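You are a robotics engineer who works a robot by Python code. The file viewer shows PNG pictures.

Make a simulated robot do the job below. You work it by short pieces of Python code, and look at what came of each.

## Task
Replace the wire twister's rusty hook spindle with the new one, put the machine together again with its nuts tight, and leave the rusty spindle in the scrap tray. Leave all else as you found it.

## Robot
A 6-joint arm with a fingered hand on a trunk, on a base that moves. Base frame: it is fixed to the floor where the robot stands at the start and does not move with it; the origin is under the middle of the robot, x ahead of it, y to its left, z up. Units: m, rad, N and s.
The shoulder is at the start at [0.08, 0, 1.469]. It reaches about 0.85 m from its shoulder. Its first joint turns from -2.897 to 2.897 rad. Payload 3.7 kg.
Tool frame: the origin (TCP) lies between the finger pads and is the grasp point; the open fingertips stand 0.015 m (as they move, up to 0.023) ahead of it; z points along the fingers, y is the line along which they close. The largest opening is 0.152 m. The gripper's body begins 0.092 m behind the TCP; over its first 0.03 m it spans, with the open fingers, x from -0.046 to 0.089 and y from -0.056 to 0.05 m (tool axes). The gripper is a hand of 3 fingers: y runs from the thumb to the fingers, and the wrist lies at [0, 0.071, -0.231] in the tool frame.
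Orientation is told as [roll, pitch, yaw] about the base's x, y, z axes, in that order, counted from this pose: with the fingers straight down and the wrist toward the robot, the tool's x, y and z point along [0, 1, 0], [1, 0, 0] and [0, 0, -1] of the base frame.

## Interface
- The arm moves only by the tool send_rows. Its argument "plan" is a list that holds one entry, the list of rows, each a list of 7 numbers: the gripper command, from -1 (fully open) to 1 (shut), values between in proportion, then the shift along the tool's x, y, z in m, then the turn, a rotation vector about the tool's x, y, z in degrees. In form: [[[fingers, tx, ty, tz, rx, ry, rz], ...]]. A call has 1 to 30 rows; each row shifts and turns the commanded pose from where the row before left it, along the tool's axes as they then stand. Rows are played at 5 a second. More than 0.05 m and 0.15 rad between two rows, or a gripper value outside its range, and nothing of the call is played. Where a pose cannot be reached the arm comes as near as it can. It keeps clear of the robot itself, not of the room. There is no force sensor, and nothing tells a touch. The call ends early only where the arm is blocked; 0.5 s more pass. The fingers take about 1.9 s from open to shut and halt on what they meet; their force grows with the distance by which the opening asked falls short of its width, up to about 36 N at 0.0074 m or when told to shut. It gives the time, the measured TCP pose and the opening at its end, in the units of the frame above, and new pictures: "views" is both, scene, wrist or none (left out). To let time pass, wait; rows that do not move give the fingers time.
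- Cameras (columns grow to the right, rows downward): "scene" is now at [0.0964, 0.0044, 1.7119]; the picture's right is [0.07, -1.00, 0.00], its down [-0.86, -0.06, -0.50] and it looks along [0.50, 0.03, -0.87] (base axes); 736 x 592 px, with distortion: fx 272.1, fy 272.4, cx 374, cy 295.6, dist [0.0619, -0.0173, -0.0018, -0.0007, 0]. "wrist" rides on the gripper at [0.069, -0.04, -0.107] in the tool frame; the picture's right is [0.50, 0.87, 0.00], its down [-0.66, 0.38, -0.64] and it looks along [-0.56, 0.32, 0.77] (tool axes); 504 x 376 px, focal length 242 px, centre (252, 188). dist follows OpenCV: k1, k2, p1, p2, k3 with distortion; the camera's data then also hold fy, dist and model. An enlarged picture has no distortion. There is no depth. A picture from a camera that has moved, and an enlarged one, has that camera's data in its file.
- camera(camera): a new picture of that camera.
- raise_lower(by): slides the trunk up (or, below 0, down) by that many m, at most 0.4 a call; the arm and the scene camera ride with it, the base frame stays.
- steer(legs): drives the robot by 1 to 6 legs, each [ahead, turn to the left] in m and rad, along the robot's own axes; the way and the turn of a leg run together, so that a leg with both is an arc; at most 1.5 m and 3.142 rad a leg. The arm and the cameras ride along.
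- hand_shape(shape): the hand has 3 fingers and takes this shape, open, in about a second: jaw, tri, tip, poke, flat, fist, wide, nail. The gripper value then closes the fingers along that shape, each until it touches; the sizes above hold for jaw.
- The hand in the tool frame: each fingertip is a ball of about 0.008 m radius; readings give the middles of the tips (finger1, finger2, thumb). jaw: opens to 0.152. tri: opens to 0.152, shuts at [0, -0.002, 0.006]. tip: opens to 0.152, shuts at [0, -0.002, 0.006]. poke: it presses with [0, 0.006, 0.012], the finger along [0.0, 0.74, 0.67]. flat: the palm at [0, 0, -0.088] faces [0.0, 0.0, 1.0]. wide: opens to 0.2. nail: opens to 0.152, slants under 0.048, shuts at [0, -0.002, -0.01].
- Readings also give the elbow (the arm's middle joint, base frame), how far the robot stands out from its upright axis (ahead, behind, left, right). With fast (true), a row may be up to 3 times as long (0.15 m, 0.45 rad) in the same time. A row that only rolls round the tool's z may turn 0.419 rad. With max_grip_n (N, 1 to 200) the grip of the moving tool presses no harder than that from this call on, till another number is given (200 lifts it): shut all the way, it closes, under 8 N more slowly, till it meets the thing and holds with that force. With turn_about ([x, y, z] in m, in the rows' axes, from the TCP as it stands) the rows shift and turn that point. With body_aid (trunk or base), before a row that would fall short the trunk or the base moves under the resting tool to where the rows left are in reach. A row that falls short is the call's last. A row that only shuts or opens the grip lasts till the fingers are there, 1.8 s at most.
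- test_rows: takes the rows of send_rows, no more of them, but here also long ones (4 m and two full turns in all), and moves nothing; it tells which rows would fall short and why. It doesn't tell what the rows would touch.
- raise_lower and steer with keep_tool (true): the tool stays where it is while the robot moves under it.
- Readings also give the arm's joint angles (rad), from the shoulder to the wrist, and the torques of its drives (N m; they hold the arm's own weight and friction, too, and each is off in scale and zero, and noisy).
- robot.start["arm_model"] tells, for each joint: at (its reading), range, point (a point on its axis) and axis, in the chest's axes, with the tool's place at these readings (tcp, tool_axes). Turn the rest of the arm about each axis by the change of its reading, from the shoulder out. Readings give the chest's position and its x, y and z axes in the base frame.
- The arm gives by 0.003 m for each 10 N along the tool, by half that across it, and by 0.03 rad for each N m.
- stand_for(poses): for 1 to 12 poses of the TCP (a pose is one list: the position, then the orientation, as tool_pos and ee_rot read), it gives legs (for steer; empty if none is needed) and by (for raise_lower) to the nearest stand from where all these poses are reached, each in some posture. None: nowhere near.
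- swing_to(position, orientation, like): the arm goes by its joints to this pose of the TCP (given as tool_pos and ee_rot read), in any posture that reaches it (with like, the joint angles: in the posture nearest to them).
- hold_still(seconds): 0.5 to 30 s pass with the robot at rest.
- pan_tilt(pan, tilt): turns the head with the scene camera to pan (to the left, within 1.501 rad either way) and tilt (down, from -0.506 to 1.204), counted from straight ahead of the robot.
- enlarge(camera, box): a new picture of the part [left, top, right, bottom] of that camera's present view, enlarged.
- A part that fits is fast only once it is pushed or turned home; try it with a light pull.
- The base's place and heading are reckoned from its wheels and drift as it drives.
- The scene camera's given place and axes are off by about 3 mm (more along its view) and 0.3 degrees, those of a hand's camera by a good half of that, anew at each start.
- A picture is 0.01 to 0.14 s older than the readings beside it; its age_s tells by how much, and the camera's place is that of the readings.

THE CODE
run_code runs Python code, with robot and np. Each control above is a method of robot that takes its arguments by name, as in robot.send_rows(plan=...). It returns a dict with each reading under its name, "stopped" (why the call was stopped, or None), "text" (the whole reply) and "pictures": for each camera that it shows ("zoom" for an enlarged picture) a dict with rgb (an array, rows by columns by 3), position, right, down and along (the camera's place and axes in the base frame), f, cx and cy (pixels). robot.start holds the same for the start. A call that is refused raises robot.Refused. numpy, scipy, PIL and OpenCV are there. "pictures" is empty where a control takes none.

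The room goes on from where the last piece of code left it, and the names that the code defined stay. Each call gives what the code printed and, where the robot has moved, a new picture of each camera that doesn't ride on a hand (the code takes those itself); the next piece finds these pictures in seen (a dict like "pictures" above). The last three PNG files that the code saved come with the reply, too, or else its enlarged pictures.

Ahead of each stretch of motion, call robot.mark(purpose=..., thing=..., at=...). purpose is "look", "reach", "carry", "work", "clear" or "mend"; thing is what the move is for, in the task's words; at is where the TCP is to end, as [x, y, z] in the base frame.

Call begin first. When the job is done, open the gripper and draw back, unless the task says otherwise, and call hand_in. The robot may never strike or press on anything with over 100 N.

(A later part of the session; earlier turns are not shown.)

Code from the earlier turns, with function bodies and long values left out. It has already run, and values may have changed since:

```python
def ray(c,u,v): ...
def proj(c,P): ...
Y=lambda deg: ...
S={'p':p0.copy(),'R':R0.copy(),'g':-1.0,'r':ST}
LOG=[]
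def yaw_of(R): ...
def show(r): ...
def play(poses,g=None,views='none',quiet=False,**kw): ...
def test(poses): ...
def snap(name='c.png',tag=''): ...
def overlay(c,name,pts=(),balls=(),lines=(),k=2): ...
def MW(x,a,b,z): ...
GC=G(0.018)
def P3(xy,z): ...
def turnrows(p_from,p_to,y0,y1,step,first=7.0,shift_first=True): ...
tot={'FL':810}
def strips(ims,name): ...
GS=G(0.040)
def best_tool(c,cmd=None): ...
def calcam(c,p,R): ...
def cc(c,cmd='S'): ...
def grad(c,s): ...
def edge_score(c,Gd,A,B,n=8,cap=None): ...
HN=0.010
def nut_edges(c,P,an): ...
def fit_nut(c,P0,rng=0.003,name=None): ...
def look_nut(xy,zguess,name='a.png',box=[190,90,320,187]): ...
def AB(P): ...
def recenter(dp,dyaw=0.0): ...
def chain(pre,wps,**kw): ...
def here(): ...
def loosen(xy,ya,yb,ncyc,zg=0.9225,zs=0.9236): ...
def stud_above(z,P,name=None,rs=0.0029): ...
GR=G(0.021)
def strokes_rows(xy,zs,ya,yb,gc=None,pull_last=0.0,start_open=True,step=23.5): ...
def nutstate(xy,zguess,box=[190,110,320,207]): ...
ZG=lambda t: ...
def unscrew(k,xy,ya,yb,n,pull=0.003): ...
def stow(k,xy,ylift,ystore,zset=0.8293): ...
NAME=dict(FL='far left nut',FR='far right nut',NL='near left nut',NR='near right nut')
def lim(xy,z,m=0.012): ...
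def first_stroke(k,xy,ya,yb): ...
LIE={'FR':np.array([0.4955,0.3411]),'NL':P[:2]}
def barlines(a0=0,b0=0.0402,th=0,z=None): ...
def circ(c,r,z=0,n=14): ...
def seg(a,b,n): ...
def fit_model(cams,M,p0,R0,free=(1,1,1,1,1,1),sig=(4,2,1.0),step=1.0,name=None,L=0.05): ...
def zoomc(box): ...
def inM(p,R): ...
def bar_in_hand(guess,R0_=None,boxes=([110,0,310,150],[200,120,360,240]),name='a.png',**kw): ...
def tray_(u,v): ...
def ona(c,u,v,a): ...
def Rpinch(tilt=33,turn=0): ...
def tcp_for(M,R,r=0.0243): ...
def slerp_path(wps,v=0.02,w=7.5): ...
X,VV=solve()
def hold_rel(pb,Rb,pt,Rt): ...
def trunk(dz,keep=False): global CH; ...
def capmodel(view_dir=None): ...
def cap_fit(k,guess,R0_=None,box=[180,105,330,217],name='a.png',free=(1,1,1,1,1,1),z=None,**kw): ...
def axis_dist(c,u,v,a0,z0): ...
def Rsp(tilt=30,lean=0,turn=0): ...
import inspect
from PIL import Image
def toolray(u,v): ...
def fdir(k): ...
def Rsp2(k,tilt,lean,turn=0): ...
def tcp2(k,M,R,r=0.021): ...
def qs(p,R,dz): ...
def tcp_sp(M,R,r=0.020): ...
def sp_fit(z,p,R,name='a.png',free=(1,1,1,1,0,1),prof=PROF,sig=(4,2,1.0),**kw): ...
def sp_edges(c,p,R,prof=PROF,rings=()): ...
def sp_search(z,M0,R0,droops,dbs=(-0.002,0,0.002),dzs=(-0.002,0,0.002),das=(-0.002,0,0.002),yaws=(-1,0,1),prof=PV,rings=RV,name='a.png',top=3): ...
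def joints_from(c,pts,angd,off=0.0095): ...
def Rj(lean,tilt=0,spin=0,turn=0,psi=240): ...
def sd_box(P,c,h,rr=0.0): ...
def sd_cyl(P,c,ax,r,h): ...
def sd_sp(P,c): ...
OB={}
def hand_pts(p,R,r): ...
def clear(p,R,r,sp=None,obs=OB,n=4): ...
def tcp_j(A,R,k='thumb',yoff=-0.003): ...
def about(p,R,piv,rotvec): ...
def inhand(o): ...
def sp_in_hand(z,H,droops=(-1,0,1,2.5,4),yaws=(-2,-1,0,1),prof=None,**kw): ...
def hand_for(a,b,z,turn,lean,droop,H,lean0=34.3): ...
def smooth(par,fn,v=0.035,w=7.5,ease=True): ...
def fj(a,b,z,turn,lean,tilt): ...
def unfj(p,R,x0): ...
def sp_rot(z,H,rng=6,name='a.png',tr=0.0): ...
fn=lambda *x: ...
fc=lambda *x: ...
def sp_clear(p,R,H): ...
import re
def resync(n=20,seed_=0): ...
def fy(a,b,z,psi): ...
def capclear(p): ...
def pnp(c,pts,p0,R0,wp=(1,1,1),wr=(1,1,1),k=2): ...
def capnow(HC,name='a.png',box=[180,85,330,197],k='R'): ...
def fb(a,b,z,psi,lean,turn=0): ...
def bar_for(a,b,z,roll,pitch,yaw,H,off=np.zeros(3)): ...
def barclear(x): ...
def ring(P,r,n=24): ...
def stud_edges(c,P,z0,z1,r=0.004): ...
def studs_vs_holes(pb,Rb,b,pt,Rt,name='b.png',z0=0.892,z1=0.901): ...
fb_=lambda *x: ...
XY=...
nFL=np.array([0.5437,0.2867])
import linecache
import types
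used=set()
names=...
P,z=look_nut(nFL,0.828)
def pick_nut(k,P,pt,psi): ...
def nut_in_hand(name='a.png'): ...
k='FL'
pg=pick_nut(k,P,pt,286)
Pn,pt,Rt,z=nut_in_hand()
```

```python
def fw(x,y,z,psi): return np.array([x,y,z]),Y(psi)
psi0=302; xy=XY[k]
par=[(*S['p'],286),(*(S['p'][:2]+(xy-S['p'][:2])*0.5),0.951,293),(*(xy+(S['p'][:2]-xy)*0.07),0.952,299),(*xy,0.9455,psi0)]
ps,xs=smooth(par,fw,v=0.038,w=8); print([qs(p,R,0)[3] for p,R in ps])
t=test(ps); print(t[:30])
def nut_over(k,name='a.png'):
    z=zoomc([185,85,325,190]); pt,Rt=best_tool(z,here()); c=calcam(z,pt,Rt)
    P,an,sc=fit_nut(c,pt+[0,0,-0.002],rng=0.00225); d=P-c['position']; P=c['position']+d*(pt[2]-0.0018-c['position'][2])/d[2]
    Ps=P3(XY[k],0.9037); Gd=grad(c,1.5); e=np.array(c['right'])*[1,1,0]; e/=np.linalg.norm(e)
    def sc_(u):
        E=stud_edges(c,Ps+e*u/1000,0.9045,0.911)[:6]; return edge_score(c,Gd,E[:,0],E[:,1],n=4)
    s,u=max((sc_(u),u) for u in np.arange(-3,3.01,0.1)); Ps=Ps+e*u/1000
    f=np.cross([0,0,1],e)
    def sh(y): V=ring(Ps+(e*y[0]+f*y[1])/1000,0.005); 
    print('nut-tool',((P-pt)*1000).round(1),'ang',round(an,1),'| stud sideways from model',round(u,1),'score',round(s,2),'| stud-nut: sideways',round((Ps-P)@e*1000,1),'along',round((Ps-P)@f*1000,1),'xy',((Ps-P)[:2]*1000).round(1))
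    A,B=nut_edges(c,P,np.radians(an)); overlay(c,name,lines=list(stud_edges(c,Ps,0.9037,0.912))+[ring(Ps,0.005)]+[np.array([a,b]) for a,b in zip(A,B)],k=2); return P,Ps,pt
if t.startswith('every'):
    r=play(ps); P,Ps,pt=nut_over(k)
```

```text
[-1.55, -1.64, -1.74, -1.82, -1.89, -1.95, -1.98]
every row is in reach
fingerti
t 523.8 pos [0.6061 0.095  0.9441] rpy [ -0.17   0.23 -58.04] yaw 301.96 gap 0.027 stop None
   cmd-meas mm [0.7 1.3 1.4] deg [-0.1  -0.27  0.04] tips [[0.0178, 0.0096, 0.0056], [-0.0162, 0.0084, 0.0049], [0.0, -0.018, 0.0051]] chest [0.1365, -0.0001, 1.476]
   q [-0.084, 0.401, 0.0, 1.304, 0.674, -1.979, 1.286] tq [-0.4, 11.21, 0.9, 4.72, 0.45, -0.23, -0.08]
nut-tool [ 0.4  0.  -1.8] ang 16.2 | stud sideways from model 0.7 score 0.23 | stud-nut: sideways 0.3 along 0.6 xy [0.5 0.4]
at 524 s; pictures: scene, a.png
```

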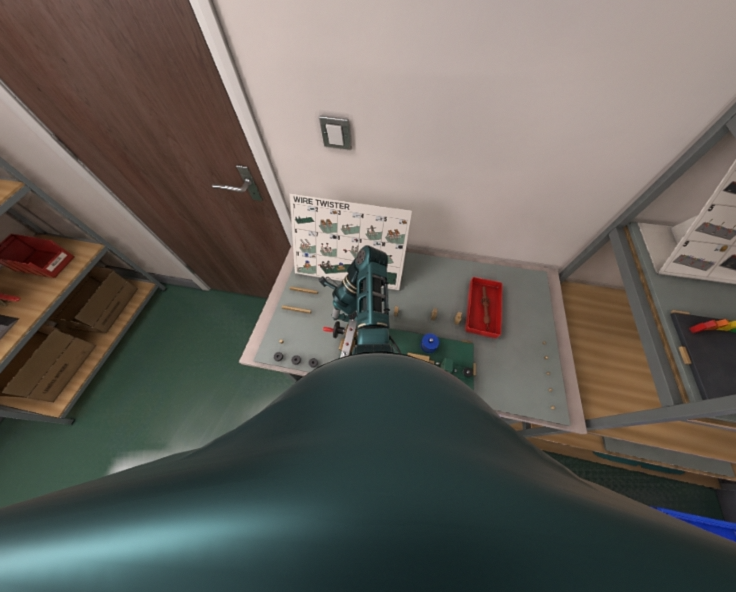

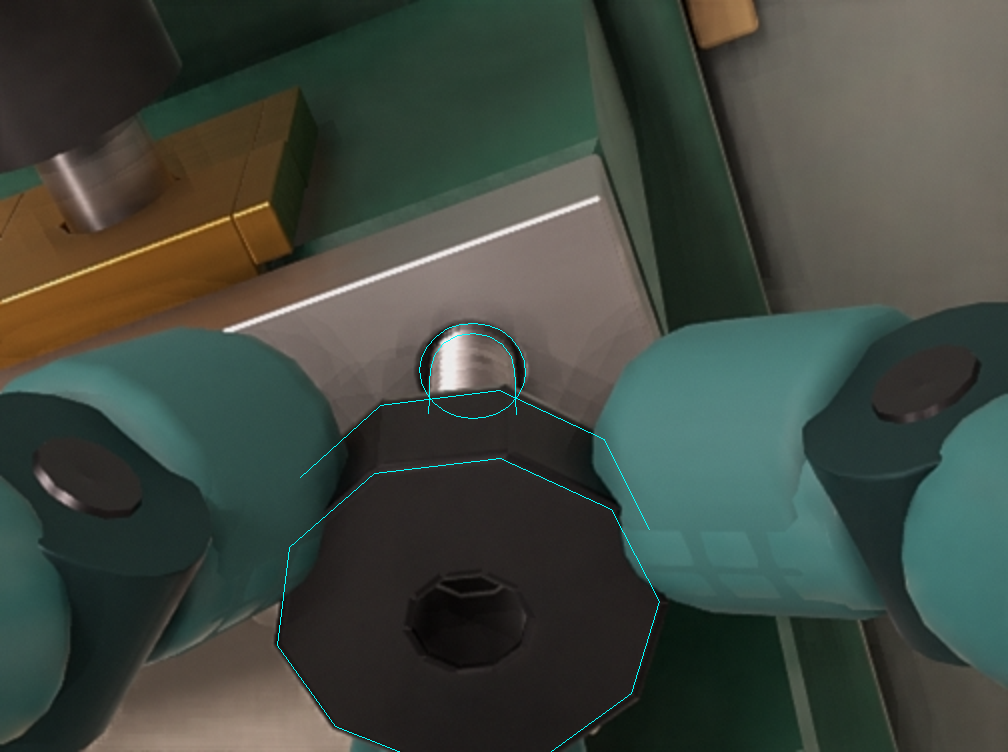

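```python
xy=XY[k]+[0.0001,0.0]
ps=[(P3(xy,z_),Y(psi0)) for z_ in (0.942,0.937,0.931,0.9265)]
r=play(ps); P,an,h,z=nutstate(xy,0.925); Image.fromarray(z['rgb']).save('b.png')
if h>-2.8 and abs(r['tool_pos'][2]-0.9265)<0.003:
    robot.mark(purpose='work',thing=NAME[k],at=list(P3(xy,0.9258)))
    ps=turnrows(S['p'],P3(xy,0.9258),psi0,203,21,first=8); t=test(ps); print(t[:30])
    r=play(ps); P,an,h,z=nutstate(xy,0.925); Image.fromarray(z['rgb']).save('a.png')
```

```text
t 525.1 pos [0.607  0.0959 0.9255] rpy [  0.    -0.06 -58.1 ] yaw 301.9 gap 0.027 stop None
   cmd-meas mm [-0.1  0.4  1. ] deg [0.05 0.03 0.1 ] tips [[0.0178, 0.0096, 0.0056], [-0.0162, 0.0084, 0.0049], [0.0, -0.018, 0.0051]] chest [0.1358, -0.0007, 1.4752]
   q [-0.084, 0.401, 0.0, 1.232, 0.651, -1.918, 1.236] tq [-0.43, 11.96, 0.81, 5.34, 0.74, 0.31, -0.35]
t 525.1 nut [0.6083 0.0967 0.9263] ang 16.4 stud above -2.6 0 | cmd-meas [-0.1  0.4  1. ] gap 0.027 tq [-0.43, 11.96, 0.81, 5.34, 0.74, 0.31, -0.35]
every row is in reach
fingerti
t 526.8 pos [0.605  0.0966 0.9243] rpy [  -0.34    0.06 -157.33] yaw 202.67 gap 0.0268 stop None
   cmd-meas mm [ 1.9 -0.3  1.5] deg [-0.34 -0.08  0.33] tips [[0.0178, 0.0096, 0.0056], [-0.0162, 0.0084, 0.0049], [0.0, -0.018, 0.0051]] chest [0.1361, 0.0001, 1.4765]
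   q [-0.208, 0.098, 0.0, 1.663, 0.141, -1.073, 2.932] tq [0.82, 10.79, 0.78, 7.42, -0.84, 1.35, -0.4]
t 526.8 nut [0.6055 0.095  0.9248] ang 26.3 stud above -1.8 0 | cmd-meas [ 1.9 -0.3  1.5] gap 0.0268 tq [0.82, 10.79, 0.78, 7.42, -0.84, 1.35, -0.4]
at 527 s; pictures: scene, b.png, a.png
```

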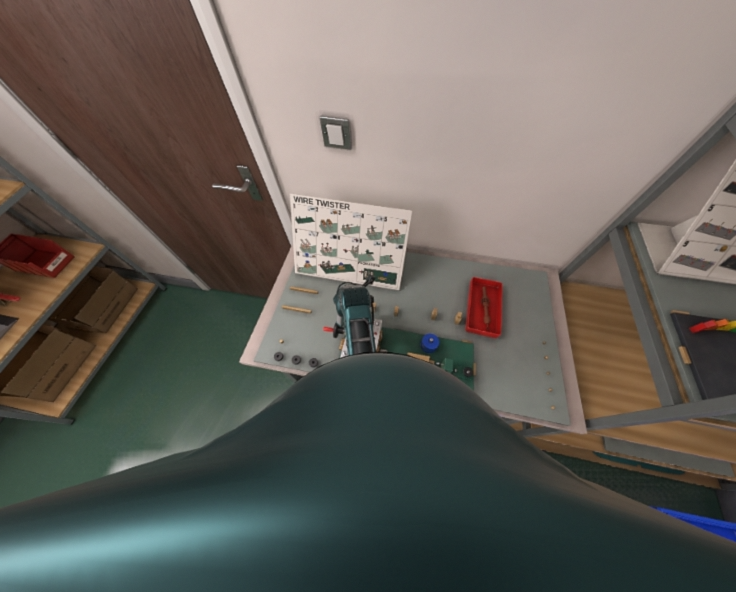

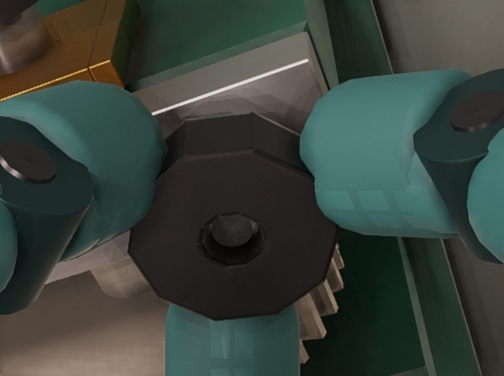

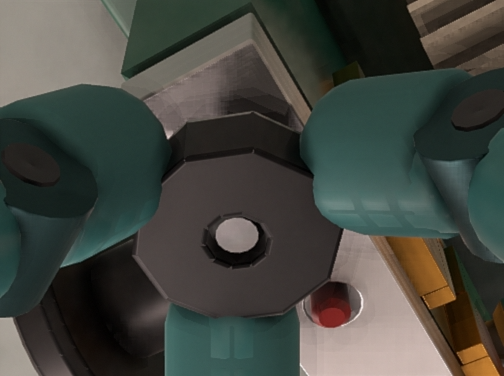

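```python
left={}; HIST={kk:[] for kk in XY}
def screw(k,xy,ya,yb,n,gc=None):
    ims=[]
    while n>0:
        m=min(2,n); d=ya-yb
        ps,gs=strokes_rows(xy,[ZG(max(left[k]-(i+0.5)*d,0))-0.0002 for i in range(m)],ya,yb,gc=gc)
        r=play(ps,g=gs,quiet=True); left[k]-=m*d; n-=m
        print(k,'left',round(left[k]),end=' ')
        P,an,h,z=nutstate(xy,0.9201+0.00122*left[k]/360); ims.append(z['rgb'][60:340,110:360]); HIST[k].append((left[k],an,h))
        if r['stopped']: break
    strips(ims[-5:],'a.png'); return P,an,h
left[k]=1416; xy=XY[k]
robot.mark(purpose='work',thing=NAME[k],at=list(P3(xy,0.9224)))
ps,gs=strokes_rows(xy,[0.926,0.926],310,203); print(len(ps),test(ps)[:30])
P,an,h=screw(k,xy,310,203,4)
```

```text
28 every row is in reach
fingerti
FL left 1202 t 536.1 nut [0.606  0.0955 0.9246] ang 25.9 stud above -1.1 0 | cmd-meas [ 0.2 -0.3  1.4] gap 0.0268 tq [0.47, 9.06, 0.82, 7.15, -0.64, 0.77, -0.28]
FL left 988 t 546.0 nut [0.607  0.0955 0.9243] ang 31.0 stud above -0.3 0 | cmd-meas [-1.3  0.8  0.6] gap 0.028 tq [-1.07, 8.78, 0.81, 6.71, 0.3, 0.22, 0.09]
at 546 s; pictures: scene, a.png
```

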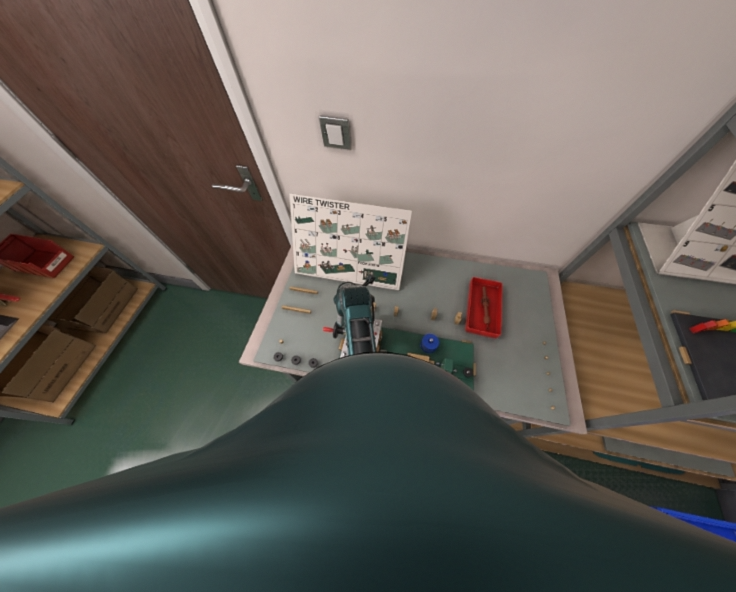

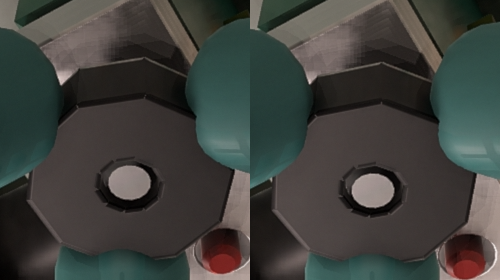

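```python
P,an,h=screw(k,xy,310,203,8); c=snap('c.png','FL near seat')
```

```text
FL left 774 t 555.7 nut [0.6058 0.0956 0.9226] ang 35.9 stud above 0.5 0 | cmd-meas [2.  0.7 2.4] gap 0.0284 tq [-0.63, 11.15, 0.83, 8.4, 0.06, 1.58, -0.1]
FL left 560 t 564.8 nut [0.6058 0.0958 0.9227] ang 4.6 stud above 1.2 0 | cmd-meas [ 0.2 -1.1  1.2] gap 0.0273 tq [0.64, 10.0, 0.74, 8.22, -0.68, 1.25, -0.32]
FL left 346 t 575.0 nut [0.6072 0.096  0.9212] ang 10.7 stud above 1.9 0 | cmd-meas [-1.5 -0.1  1.5] gap 0.0262 tq [-0.44, 8.51, 0.84, 6.85, 0.28, 0.48, -0.02]
FL left 132 t 584.7 nut [0.6065 0.0955 0.9203] ang 16.8 stud above 2.6 0 | cmd-meas [0.8 0.6 0.8] gap 0.0253 tq [-0.34, 9.23, 0.81, 7.29, 0.01, 1.04, -0.09]
pic 37 FL near seat
at 585 s; pictures: scene, a.png, c.png
```

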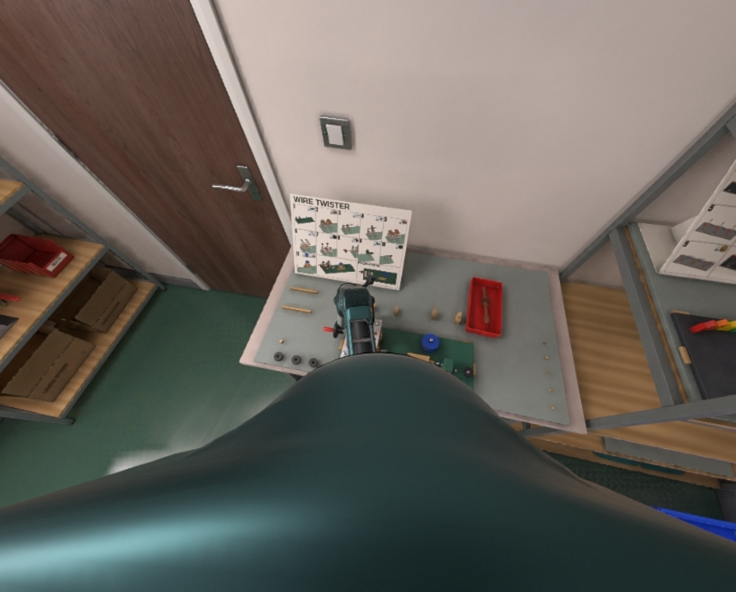

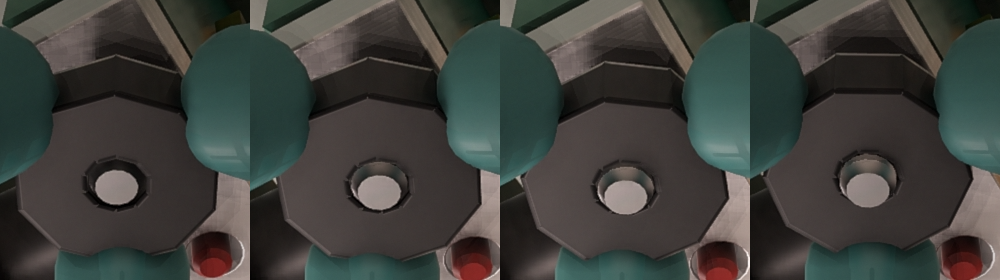

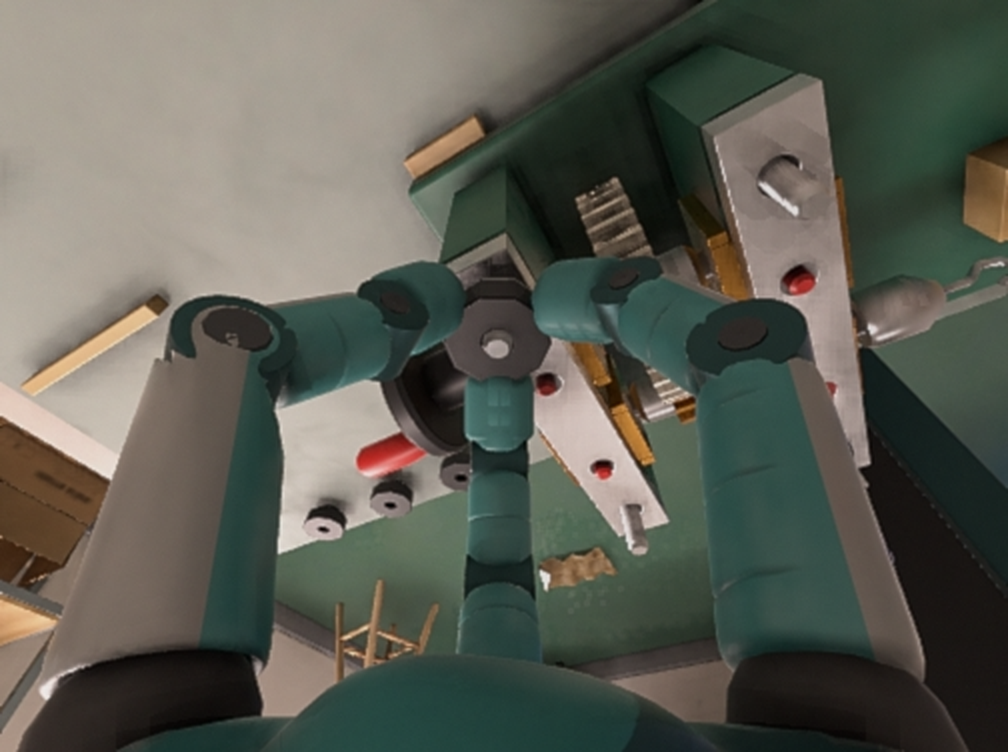

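```python
zb0=zoomc([285,215,355,290])
P,an,h=screw(k,xy,310,203,1,gc=GC); zb1=zoomc([285,215,355,290]); strips([zb0['rgb'],zb1['rgb']],'b.png'); show(S['r'])
```

```text
FL left 25 t 589.7 nut [0.6069 0.0963 0.9201] ang 17.5 stud above 3.0 0 | cmd-meas [-1.5  0.9  1.2] gap 0.0299 tq [-1.0, 6.85, 0.82, 6.66, 0.2, -0.05, 0.08]
t 589.7 pos [0.6083 0.0954 0.9213] rpy [  -0.11    0.   -156.47] yaw 203.53 gap 0.0299 stop None
   cmd-meas mm [-1.5  0.9  1.2] deg [-0.11 -0.05 -0.53] tips [[0.0159, 0.0086, 0.0045], [-0.0167, 0.01, 0.0033], [0.0011, -0.0174, 0.0037]] chest [0.1379, 0.0011, 1.4759]
   q [-0.202, 0.099, 0.0, 1.653, 0.152, -1.072, 2.909] tq [-1.0, 6.85, 0.82, 6.66, 0.2, -0.05, 0.08]
at 590 s; pictures: scene, a.png, b.png
```

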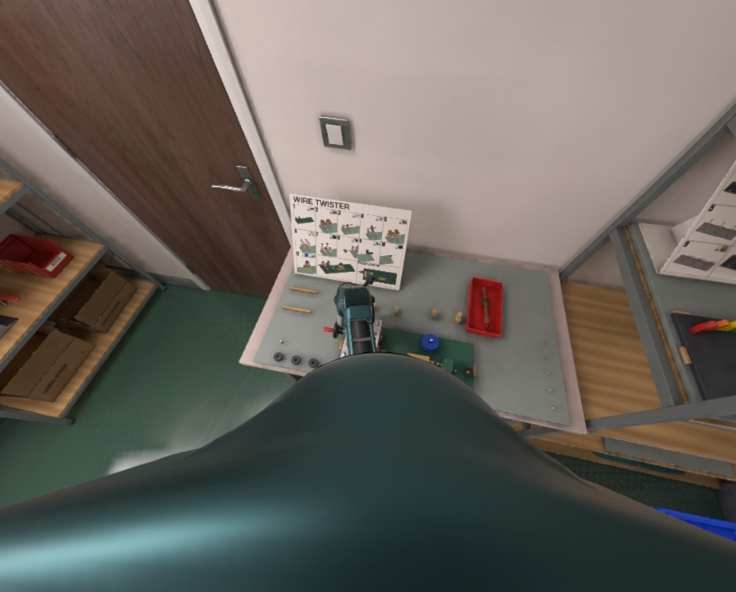

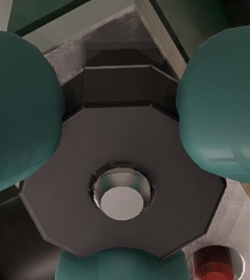

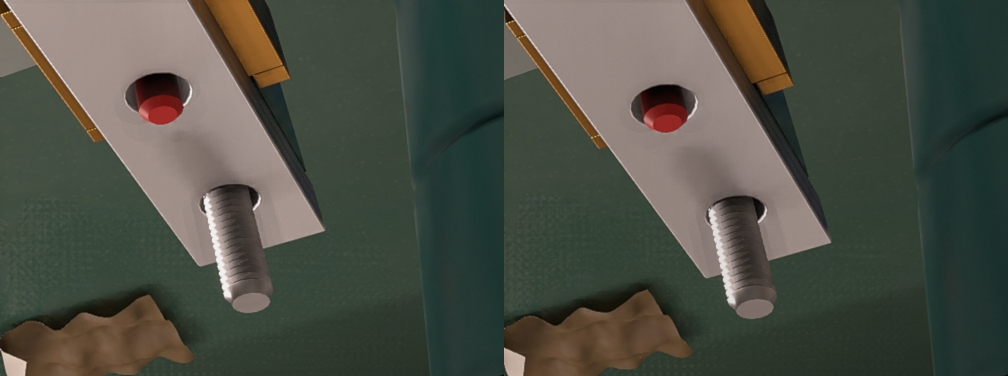

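```python
ps,gs=strokes_rows(xy,[0.9221],262,237,gc=GC)
r=play(ps,g=gs); left[k]-=25; P,an,h,z=nutstate(xy,0.9201); c=snap('c.png','FL 25 more'); Image.fromarray(z['rgb']).save('a.png')
```

```text
t 592.8 pos [0.6056 0.0982 0.9212] rpy [  -0.11    0.29 -122.78] yaw 237.22 gap 0.0271 stop None
   cmd-meas mm [ 1.2 -1.9  0.9] deg [-0.3   0.06 -0.22] tips [[0.0175, 0.009, 0.005], [-0.0155, 0.0085, 0.0057], [-0.0003, -0.0192, 0.0052]] chest [0.1362, 0.0, 1.4762]
   q [-0.105, 0.159, 0.0, 1.574, 0.552, -1.292, 2.215] tq [0.29, 9.02, 0.86, 6.19, -0.12, 0.57, -0.2]
t 592.8 nut [0.6061 0.0964 0.9195] ang 7.8 stud above 3.1 0 | cmd-meas [ 1.2 -1.9  0.9] gap 0.0271 tq [0.29, 9.02, 0.86, 6.19, -0.12, 0.57, -0.2]
pic 38 FL 25 more
at 593 s; pictures: scene, c.png, a.png
```

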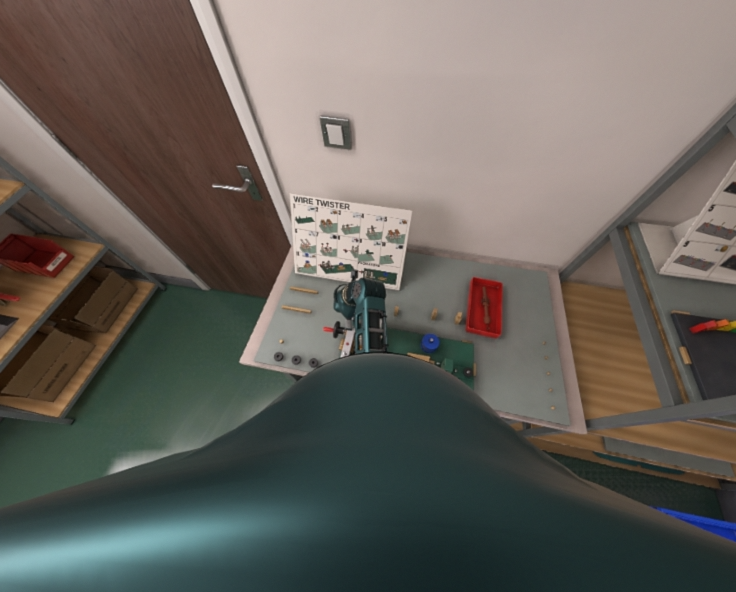

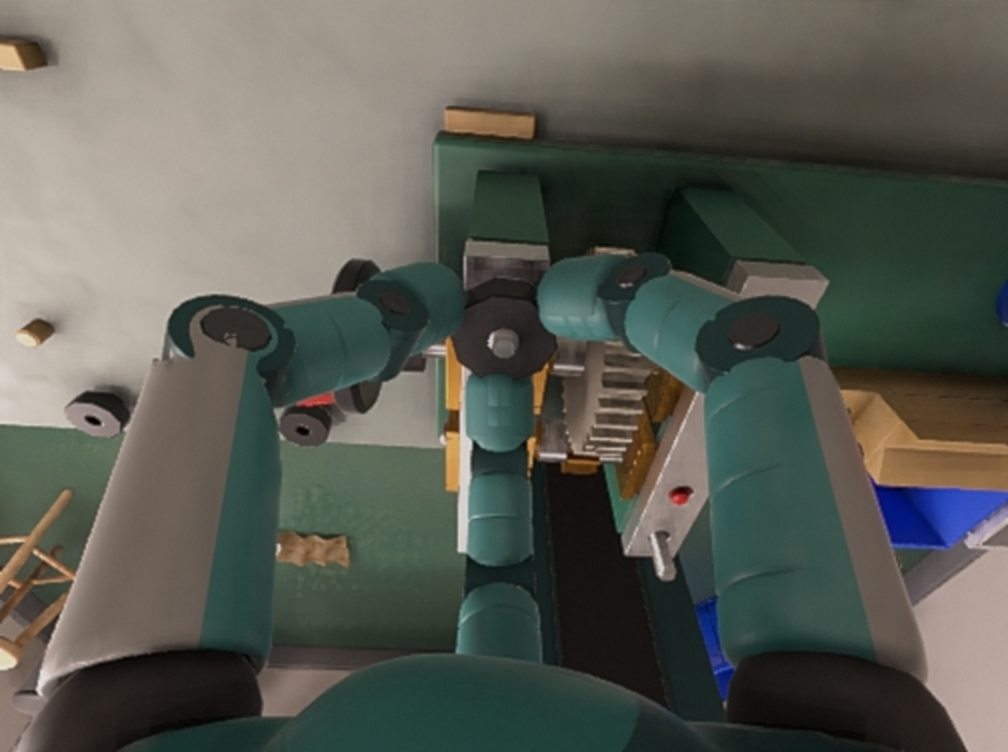

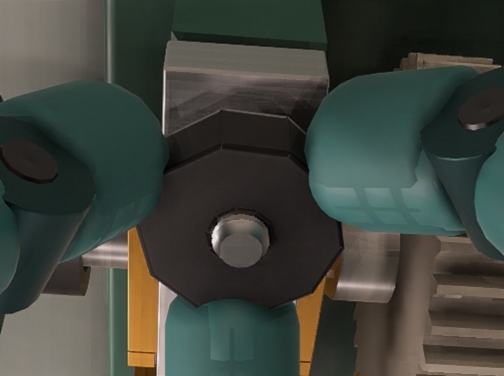

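```python
r=play([(S['p'],Y(227)),(S['p'],Y(217))]); P,an,h,z2=nutstate(xy,0.9201); strips([z['rgb'],z2['rgb']],'a.png'); c=snap('c.png','FL +20')
```

```text
t 593.7 pos [0.606  0.0979 0.921 ] rpy [   0.11    0.23 -142.67] yaw 217.33 gap 0.0271 stop None
   cmd-meas mm [ 0.8 -1.6  1.1] deg [-0.05  0.25 -0.33] tips [[0.0175, 0.009, 0.005], [-0.015, 0.0082, 0.0031], [-0.0003, -0.0192, 0.0052]] chest [0.1361, 0.0005, 1.4763]
   q [-0.162, 0.112, 0.0, 1.635, 0.34, -1.127, 2.604] tq [1.09, 7.8, 0.84, 6.99, -0.78, 0.14, -0.26]
t 593.7 nut [0.6063 0.0956 0.9204] ang 21.7 stud above 3.1 0 | cmd-meas [ 0.8 -1.6  1.1] gap 0.0271 tq [1.09, 7.8, 0.84, 6.99, -0.78, 0.14, -0.26]
pic 39 FL +20
at 594 s; pictures: scene, a.png, c.png
```

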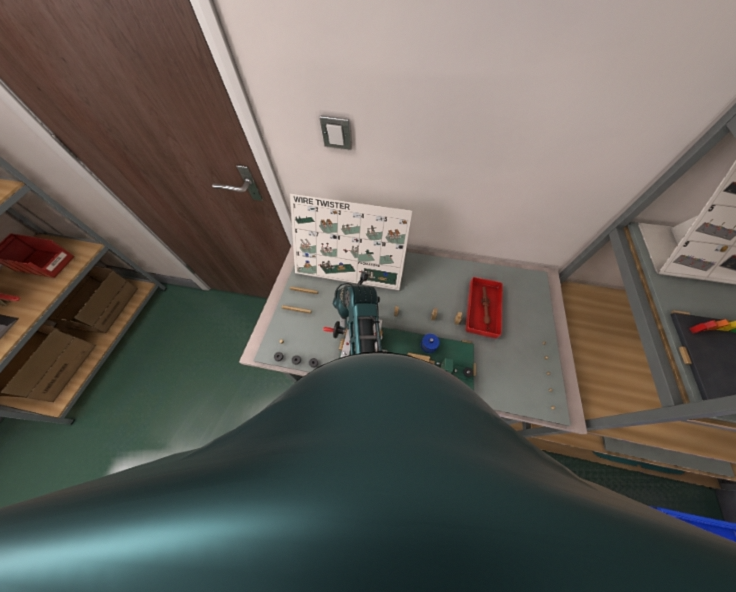

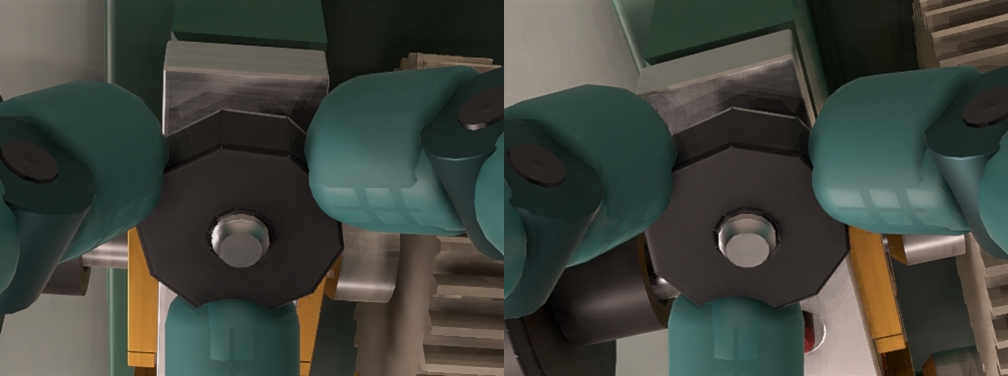

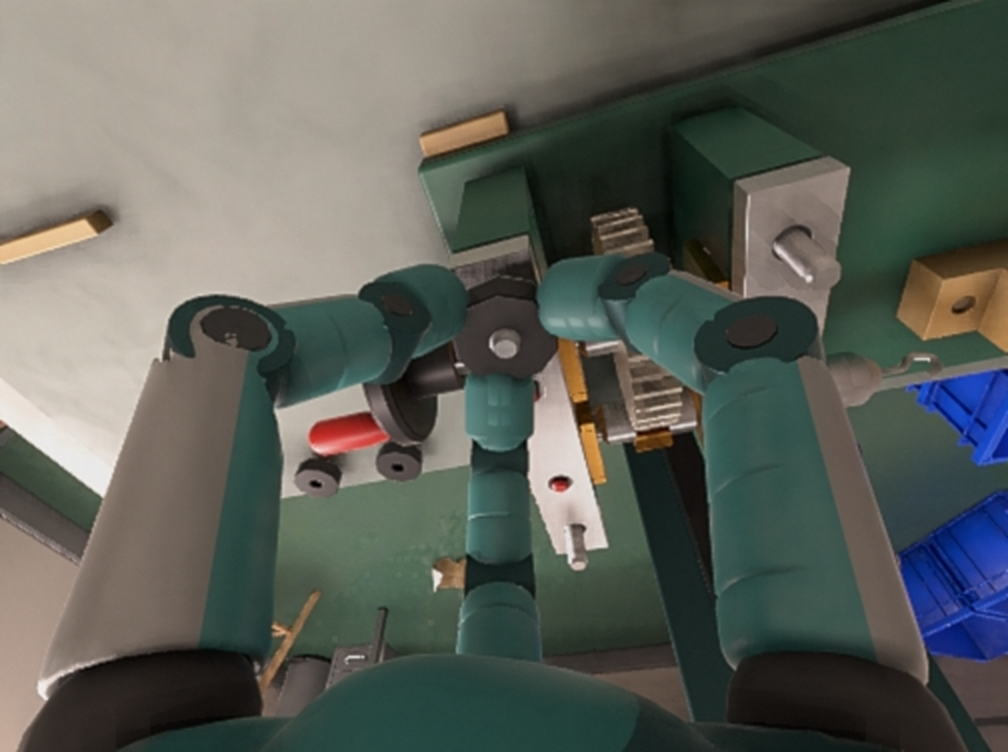

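```python
zb2=zoomc([245,222,335,292]); Image.fromarray(zb2['rgb']).resize((1008,752),Image.BICUBIC).save('a.png')
def tipz(z,uv,ab,k=2):
    c=cc(z,None); o,d=ray(c,uv[0]/k,uv[1]/k); Pxy=MW(X,*ab,0)[:2]; t=((Pxy-o[:2])@d[:2])/(d[:2]@d[:2]); return (o+t*d)[2]
print('before: stud top',tipz(zb0,(253,303),(-0.0583,0.0402),1),'hole',tipz(zb0,(230,203),(-0.0583,0.0402),1),'pin',tipz(zb0,(161,115),(-0.025,0.0402),1),'hole',tipz(zb0,(158,96),(-0.025,0.0402),1))
print('after 1: stud top',tipz(zb1,(253,309),(-0.0583,0.0402),1),'hole',tipz(zb1,(233,214),(-0.0583,0.0402),1),'pin',tipz(zb1,(162,124),(-0.025,0.0402),1),'hole',tipz(zb1,(160,108),(-0.025,0.0402),1))
```

```text
before: stud top 0.9232667240954837 hole 0.9043082078310296 pin 0.9081734244510068 hole 0.9044202287833836
after 1: stud top 0.9233924269429965 hole 0.9055233395465255 pin 0.9085101957117812 hole 0.9053920132685275
at 594 s; pictures: a.png
```

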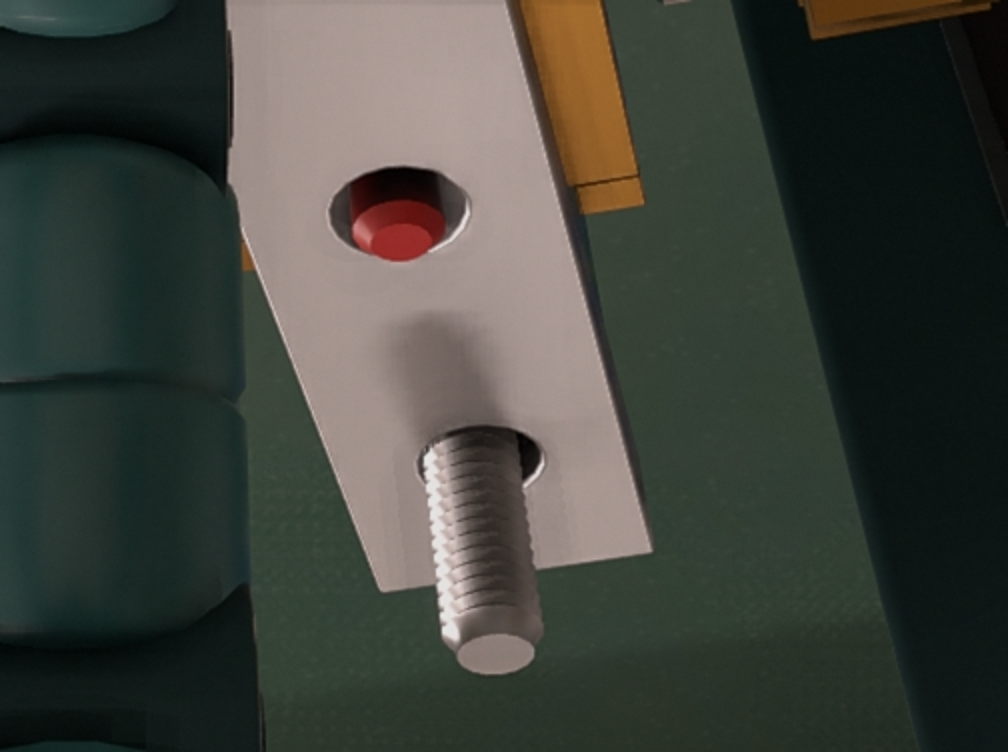

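```python
print('now: stud top',tipz(zb2,(496,653),(-0.0583,0.0402)),'hole',tipz(zb2,(481,463),(-0.0583,0.0402)),'pin',tipz(zb2,(399,242),(-0.025,0.0402)),'hole',tipz(zb2,(399,213),(-0.025,0.0402)))
# what the log shows for the first loosening strokes
for i,r_ in enumerate(LOG[:40]):
    print(i,r_['time'],np.round(r_['tool_pos'],4),round(np.degrees(r_['ee_rot'][2])%360,1),r_['finger_gap'],r_['joint torques'][-1])
```

```text
now: stud top 0.9239253106088567 hole 0.907287800864616 pin 0.9091573229030343 hole 0.9065269960942932
0 4.5 [0.4632 0.094  0.9914] 234.8 0.0463 -0.04
1 8.0 [0.6048 0.0979 0.9372] 203.8 0.0411 -0.06
2 10.0 [0.6063 0.0961 0.9201] 203.8 0.0274 0.1
3 12.0 [0.6074 0.0976 0.9207] 303.7 0.0274 0.21
4 12.3 [0.6074 0.0975 0.921 ] 303.7 0.0273 0.27
5 17.6 [0.6068 0.0955 0.9222] 304.9 0.027 -0.02
6 22.7 [0.6067 0.097  0.9227] 305.0 0.0239 -0.01
7 27.9 [0.6068 0.097  0.9228] 304.8 0.0247 -0.28
8 34.5 [0.6062 0.0989 0.9242] 304.8 0.026 0.14
9 39.8 [0.6059 0.0957 0.923 ] 304.8 0.0246 -0.06
10 45.1 [0.6044 0.0961 0.9241] 304.8 0.0274 -0.18
11 50.4 [0.6056 0.0973 0.9235] 304.7 0.0251 0.09
12 55.7 [0.6072 0.097  0.9235] 305.2 0.0244 0.31
13 61.0 [0.6056 0.0953 0.9239] 304.8 0.0268 -0.1
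14 66.1 [0.6042 0.0958 0.9252] 304.6 0.026 -0.1
15 71.2 [0.6059 0.0955 0.9249] 304.7 0.027 -0.09
16 76.3 [0.606  0.0963 0.9251] 305.1 0.0262 0.16
17 81.4 [0.6062 0.0944 0.9263] 304.8 0.0253 -0.11
18 87.5 [0.5872 0.0976 0.9272] 232.6 0.0402 -0.1
19 94.1 [0.5867 0.098  0.9309] 232.5 0.039 -0.09
20 96.4 [0.6055 0.0969 0.9324] 246.4 0.026 0.13
21 99.4 [0.5432 0.287  0.8287] 257.6 0.0264 -0.05
22 101.2 [0.5445 0.285  0.844 ] 257.6 0.041 -0.1
23 104.2 [0.598  0.0169 0.9225] 193.2 0.0411 -0.06
24 111.4 [0.5763 0.0192 0.9261] 232.9 0.0398 -0.09
25 115.6 [0.5797 0.0205 0.9264] 232.9 0.0331 -0.09
26 123.3 [0.5945 0.0173 0.9235] 290.0 0.0284 -0.42
27 132.1 [0.5955 0.0175 0.9233] 290.2 0.0284 -0.48
28 140.6 [0.5972 0.0182 0.9245] 290.1 0.0272 -0.09
29 149.1 [0.5951 0.0167 0.9263] 290.1 0.0268 -0.41
30 157.9 [0.5956 0.0191 0.9254] 290.0 0.027 -0.24
31 166.9 [0.5964 0.0203 0.9282] 290.2 0.025 -0.17
32 172.4 [0.5964 0.0179 0.9284] 289.8 0.0272 -0.14
33 176.1 [0.4956 0.341  0.8295] 284.8 0.0275 -0.1
34 177.9 [0.495  0.3411 0.8437] 284.8 0.0378 -0.08
35 181.2 [0.4918 0.1104 0.9221] 211.4 0.0378 -0.1
36 183.7 [0.4913 0.1119 0.9221] 301.0 0.0252 0.21
37 191.9 [0.4906 0.1122 0.9231] 299.2 0.0263 -0.02
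38 200.6 [0.4926 0.1128 0.9235] 299.3 0.0277 0.0
39 209.1 [0.4918 0.1128 0.9253] 299.3 0.0265 0.03
at 594 s; pictures: none, as the robot has not moved
```

```python
robot.mark(purpose='mend',thing=NAME[k],at=list(S['p']))
r=play([(S['p'],Y(y)) for y in (232,247,262)]); P,an,h,z2=nutstate(xy,0.9201); c=snap('c.png','FL backed')
cw=cc(c,None); u,v=proj(cw,MW(X,-0.045,0.0402,0.91))[0]; print(u,v)
zb3=zoomc([int(u-45),int(v-35),int(u+45),int(v+35)]); Image.fromarray(zb3['rgb']).resize((1008,752),Image.BICUBIC).save('a.png')
```

```text
t 594.8 pos [0.6051 0.0977 0.9204] rpy [  0.4   -0.06 -98.03] yaw 261.97 gap 0.0278 stop None
   cmd-meas mm [ 1.7 -1.4  1.7] deg [0.11 0.39 0.03] tips [[0.0182, 0.0114, 0.0051], [-0.015, 0.0082, 0.0031], [-0.0002, -0.018, 0.0048]] chest [0.1359, 0.0008, 1.4751]
   q [-0.072, 0.237, 0.0, 1.463, 0.679, -1.532, 1.815] tq [1.56, 11.05, 0.77, 5.89, -0.18, 0.31, -0.35]
t 594.8 nut [0.6065 0.096  0.9189] ang 27.7 stud above 3.3 0.3 | cmd-meas [ 1.7 -1.4  1.7] gap 0.0278 tq [1.56, 11.05, 0.77, 5.89, -0.18, 0.31, -0.35]
pic 40 FL backed
190.55026547795052 254.06854772369536
at 595 s; pictures: scene, c.png, a.png
```

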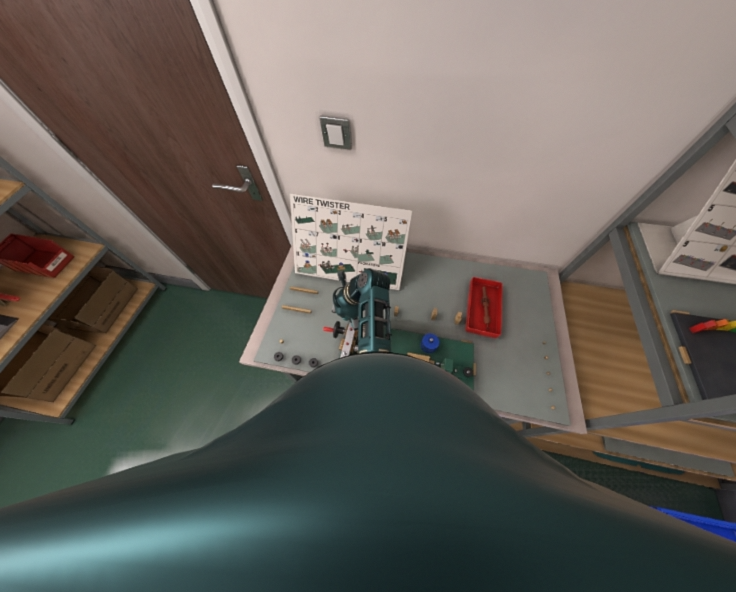

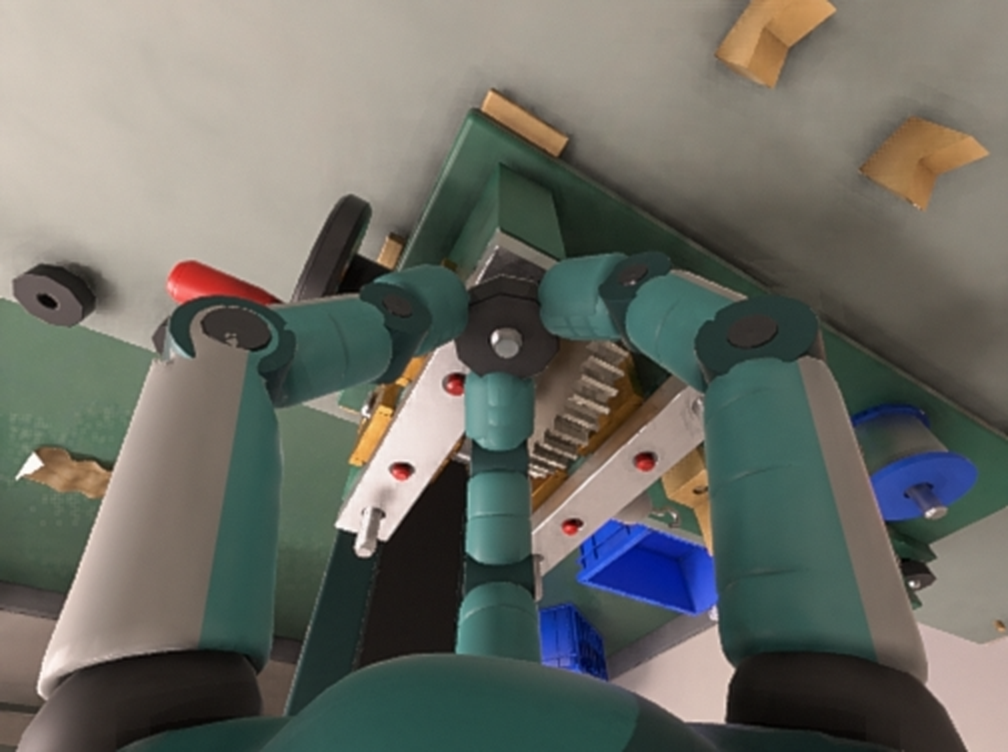

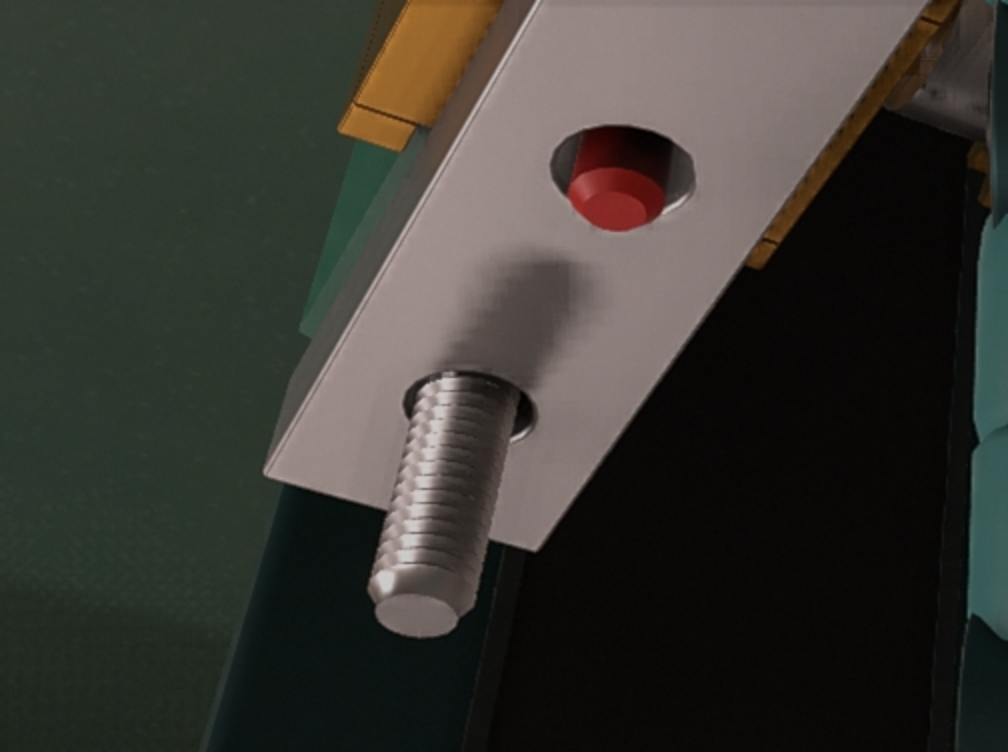

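```python
print('stud top',tipz(zb3,(417,615),(-0.0583,0.0402)),'hole',tipz(zb3,(470,410),(-0.0583,0.0402)))
def leave_nut(k,knext,psi_pick):
    p=S['p'].copy(); y=yaw_of(S['R']); s=np.array(LIE[knext]); d=s-p[:2]; u=d/np.linalg.norm(d)
    robot.mark(purpose='clear',thing=NAME[k],at=list(p+[0,0,0.025]))
    pre=[(p,Y(y)),(p,Y(y)),(p+[0,0,0.008],Y(y))]
    ym=lambda f:y+(psi_pick-y)*f
    par=[(*p[:2],p[2]+0.008,y),(*(p[:2]+0.012*u),0.946,ym(0.12)),(*(p[:2]+d*0.55),0.943,ym(0.6)),(*(s-0.01*u),0.89,ym(0.95)),(*s,0.853,psi_pick)]
    ps,xs=smooth(par,fw,v=0.04,w=8.2)
    print('clear',min(clear(p_,R_,0.028,n=1)[0] for p_,R_ in ps)); t=test(pre+ps+[(P3(s,0.8297),Y(psi_pick))]); assert t.startswith('every'),t
    r=play(pre,g=GS,quiet=True)
    robot.mark(purpose='reach',thing=NAME[knext],at=list(P3(s,0.8297)))
    r=play(ps,g=GS)
    P,z=look_nut(s,0.828); d=P-cc(z)['position']; P=cc(z)['position']+d*(0.828-cc(z)['position'][2])/d[2]
    pt,Rt=best_tool(z,here()); print('nut-tool mm',((P-pt)*1000).round(1)); return P,pt
OB['barL']=lambda P:sd_box(P,[0,0.0402,0.8987],[0.075,0.012,0.005])
OB['wheel']=lambda P:np.minimum(sd_cyl(P,[0.025,0.089,0.878],1,0.029,0.004),sd_cyl(P,[0.025,0.115,0.878],1,0.028,0.026))
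OB['nutFL']=lambda P:sd_cyl(P,[0.0583,0.0402,0.912],2,0.015,0.008)
P,pt=leave_nut('FL','NL',285)
```

```text
stud top 0.9228801625500884 hole 0.9048742106442137
clear (11.0, 'f1', 0, 'nutFL')
t 599.4 pos [0.4888 0.2779 0.8521] rpy [ -0.23   0.06 -74.77] yaw 285.23 gap 0.0404 stop None
   cmd-meas mm [0.3 2.7 0.9] deg [ 0.   -0.24 -0.23] tips [[0.0239, 0.0138, 0.0064], [-0.025, 0.0141, 0.0055], [0.0004, -0.028, 0.0062]] chest [0.1366, 0.0005, 1.4756]
   q [-0.625, 0.206, 0.0, 1.248, 0.689, -1.255, 1.777] tq [-0.25, 7.94, 0.84, 5.43, 0.62, 0.03, -0.11]
nut [0.4892 0.2799 0.829 ] rise mm -91.1 ang 27.1 score 0.263
nut-tool mm [ -0.3   0.3 -24.6]
at 599 s; pictures: scene, a.png
```

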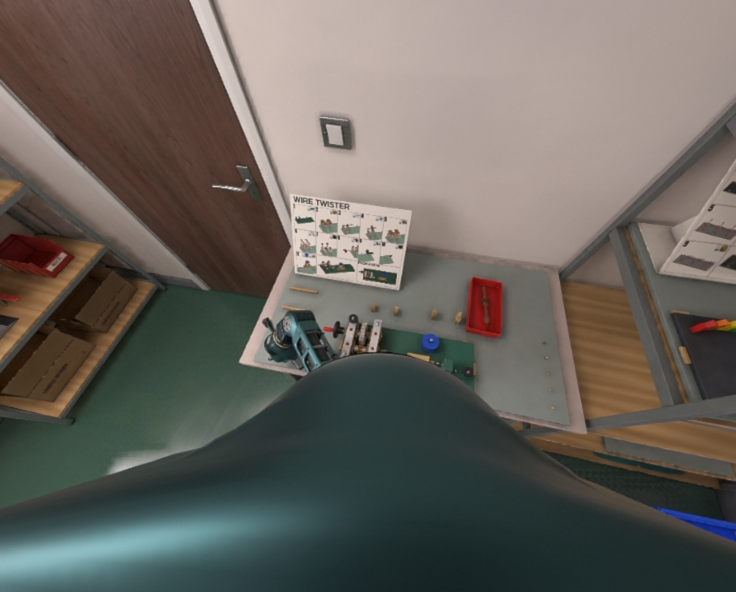

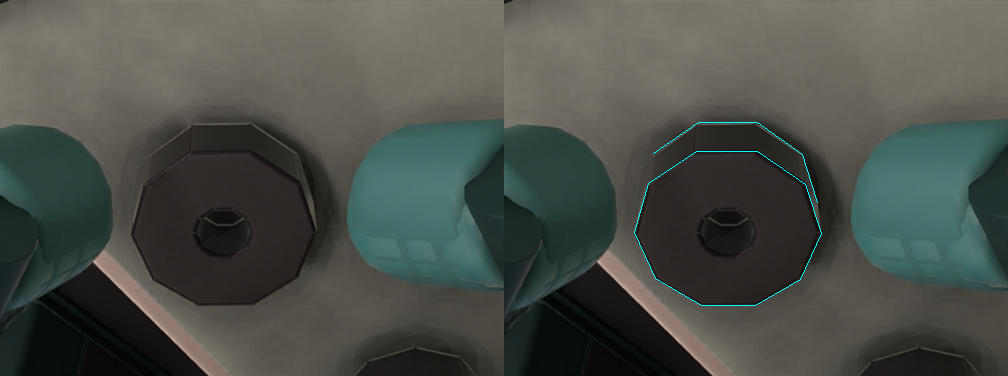

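```python
def carry_nut(k,pg,psi_pick,psi0):
    xy=XY[k]; s=pg[:2]; d=xy-s; u=d/np.linalg.norm(d); ym=lambda f:psi_pick+(psi0-psi_pick)*f
    robot.mark(purpose='carry',thing=NAME[k],at=list(P3(xy,0.9265)))
    pre=[(pg+[0,0,0.005],Y(psi_pick))]
    par=[(*s,pg[2]+0.005,psi_pick),(*(s+0.006*u),0.885,ym(0.1)),(*(s+0.07*u),0.945,ym(0.45)),(*(xy-0.015*u),0.952,ym(0.9)),(*xy,0.9455,psi0)]
    ps,xs=smooth(par,fw,v=0.036,w=8)
    def ncl(p):
        Pp=np.array([AB(q) for q in ring(p+[0,0,-0.012],0.015,12)]+[AB(p+[0,0,-0.018])]); return min((round(float(f(Pp).min())*1000,1),n) for n,f in OB.items() if n!='mat')
    print('nut clear',min(ncl(p) for p,R in ps[:-1]),'hand',min(clear(p,R,0.02,n=1)[0] for p,R in ps),'q6',min(qs(p,R,0)[3] for p,R in ps)); t=test(pre+ps); assert t.startswith('every'),t
    r=play(pre+ps); return nut_over(k)
k='NL'; pg=pick_nut(k,P,pt,285); psi0=294
assert 0.022<S['r']['finger_gap']<0.032
P,Ps,pt=carry_nut(k,pg,285,psi0)
```

```text
gap 0.028 tips [[0.0172, 0.0101, 0.0033], [-0.0159, 0.0101, 0.0057], [-0.0001, -0.0174, 0.0041]]
nut clear (14.3, 'studNL') hand (14.9, 'f2', 0, 'studNL') q6 -1.96
t 604.0 pos [0.4902 0.1107 0.9456] rpy [  0.06   0.06 -65.66] yaw 294.34 gap 0.0282 stop None
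   cmd-meas mm [ 1.2  0.7 -0.1] deg [-0.08  0.03 -0.34] tips [[0.0165, 0.0088, 0.0045], [-0.0159, 0.0101, 0.0057], [-0.0001, -0.0174, 0.0041]] chest [0.1363, 0.0002, 1.4756]
   q [-0.148, 0.035, 0.0, 1.824, 0.737, -1.963, 1.552] tq [-0.67, 6.58, 0.75, 4.75, 0.47, -0.1, -0.04]
nut-tool [-1.2 -3.2 -1.8] ang 0.7 | stud sideways from model 0.3 score 0.37 | stud-nut: sideways -0.6 along 4.0 xy [1.8 3.6]
at 604 s; pictures: scene, a.png
```

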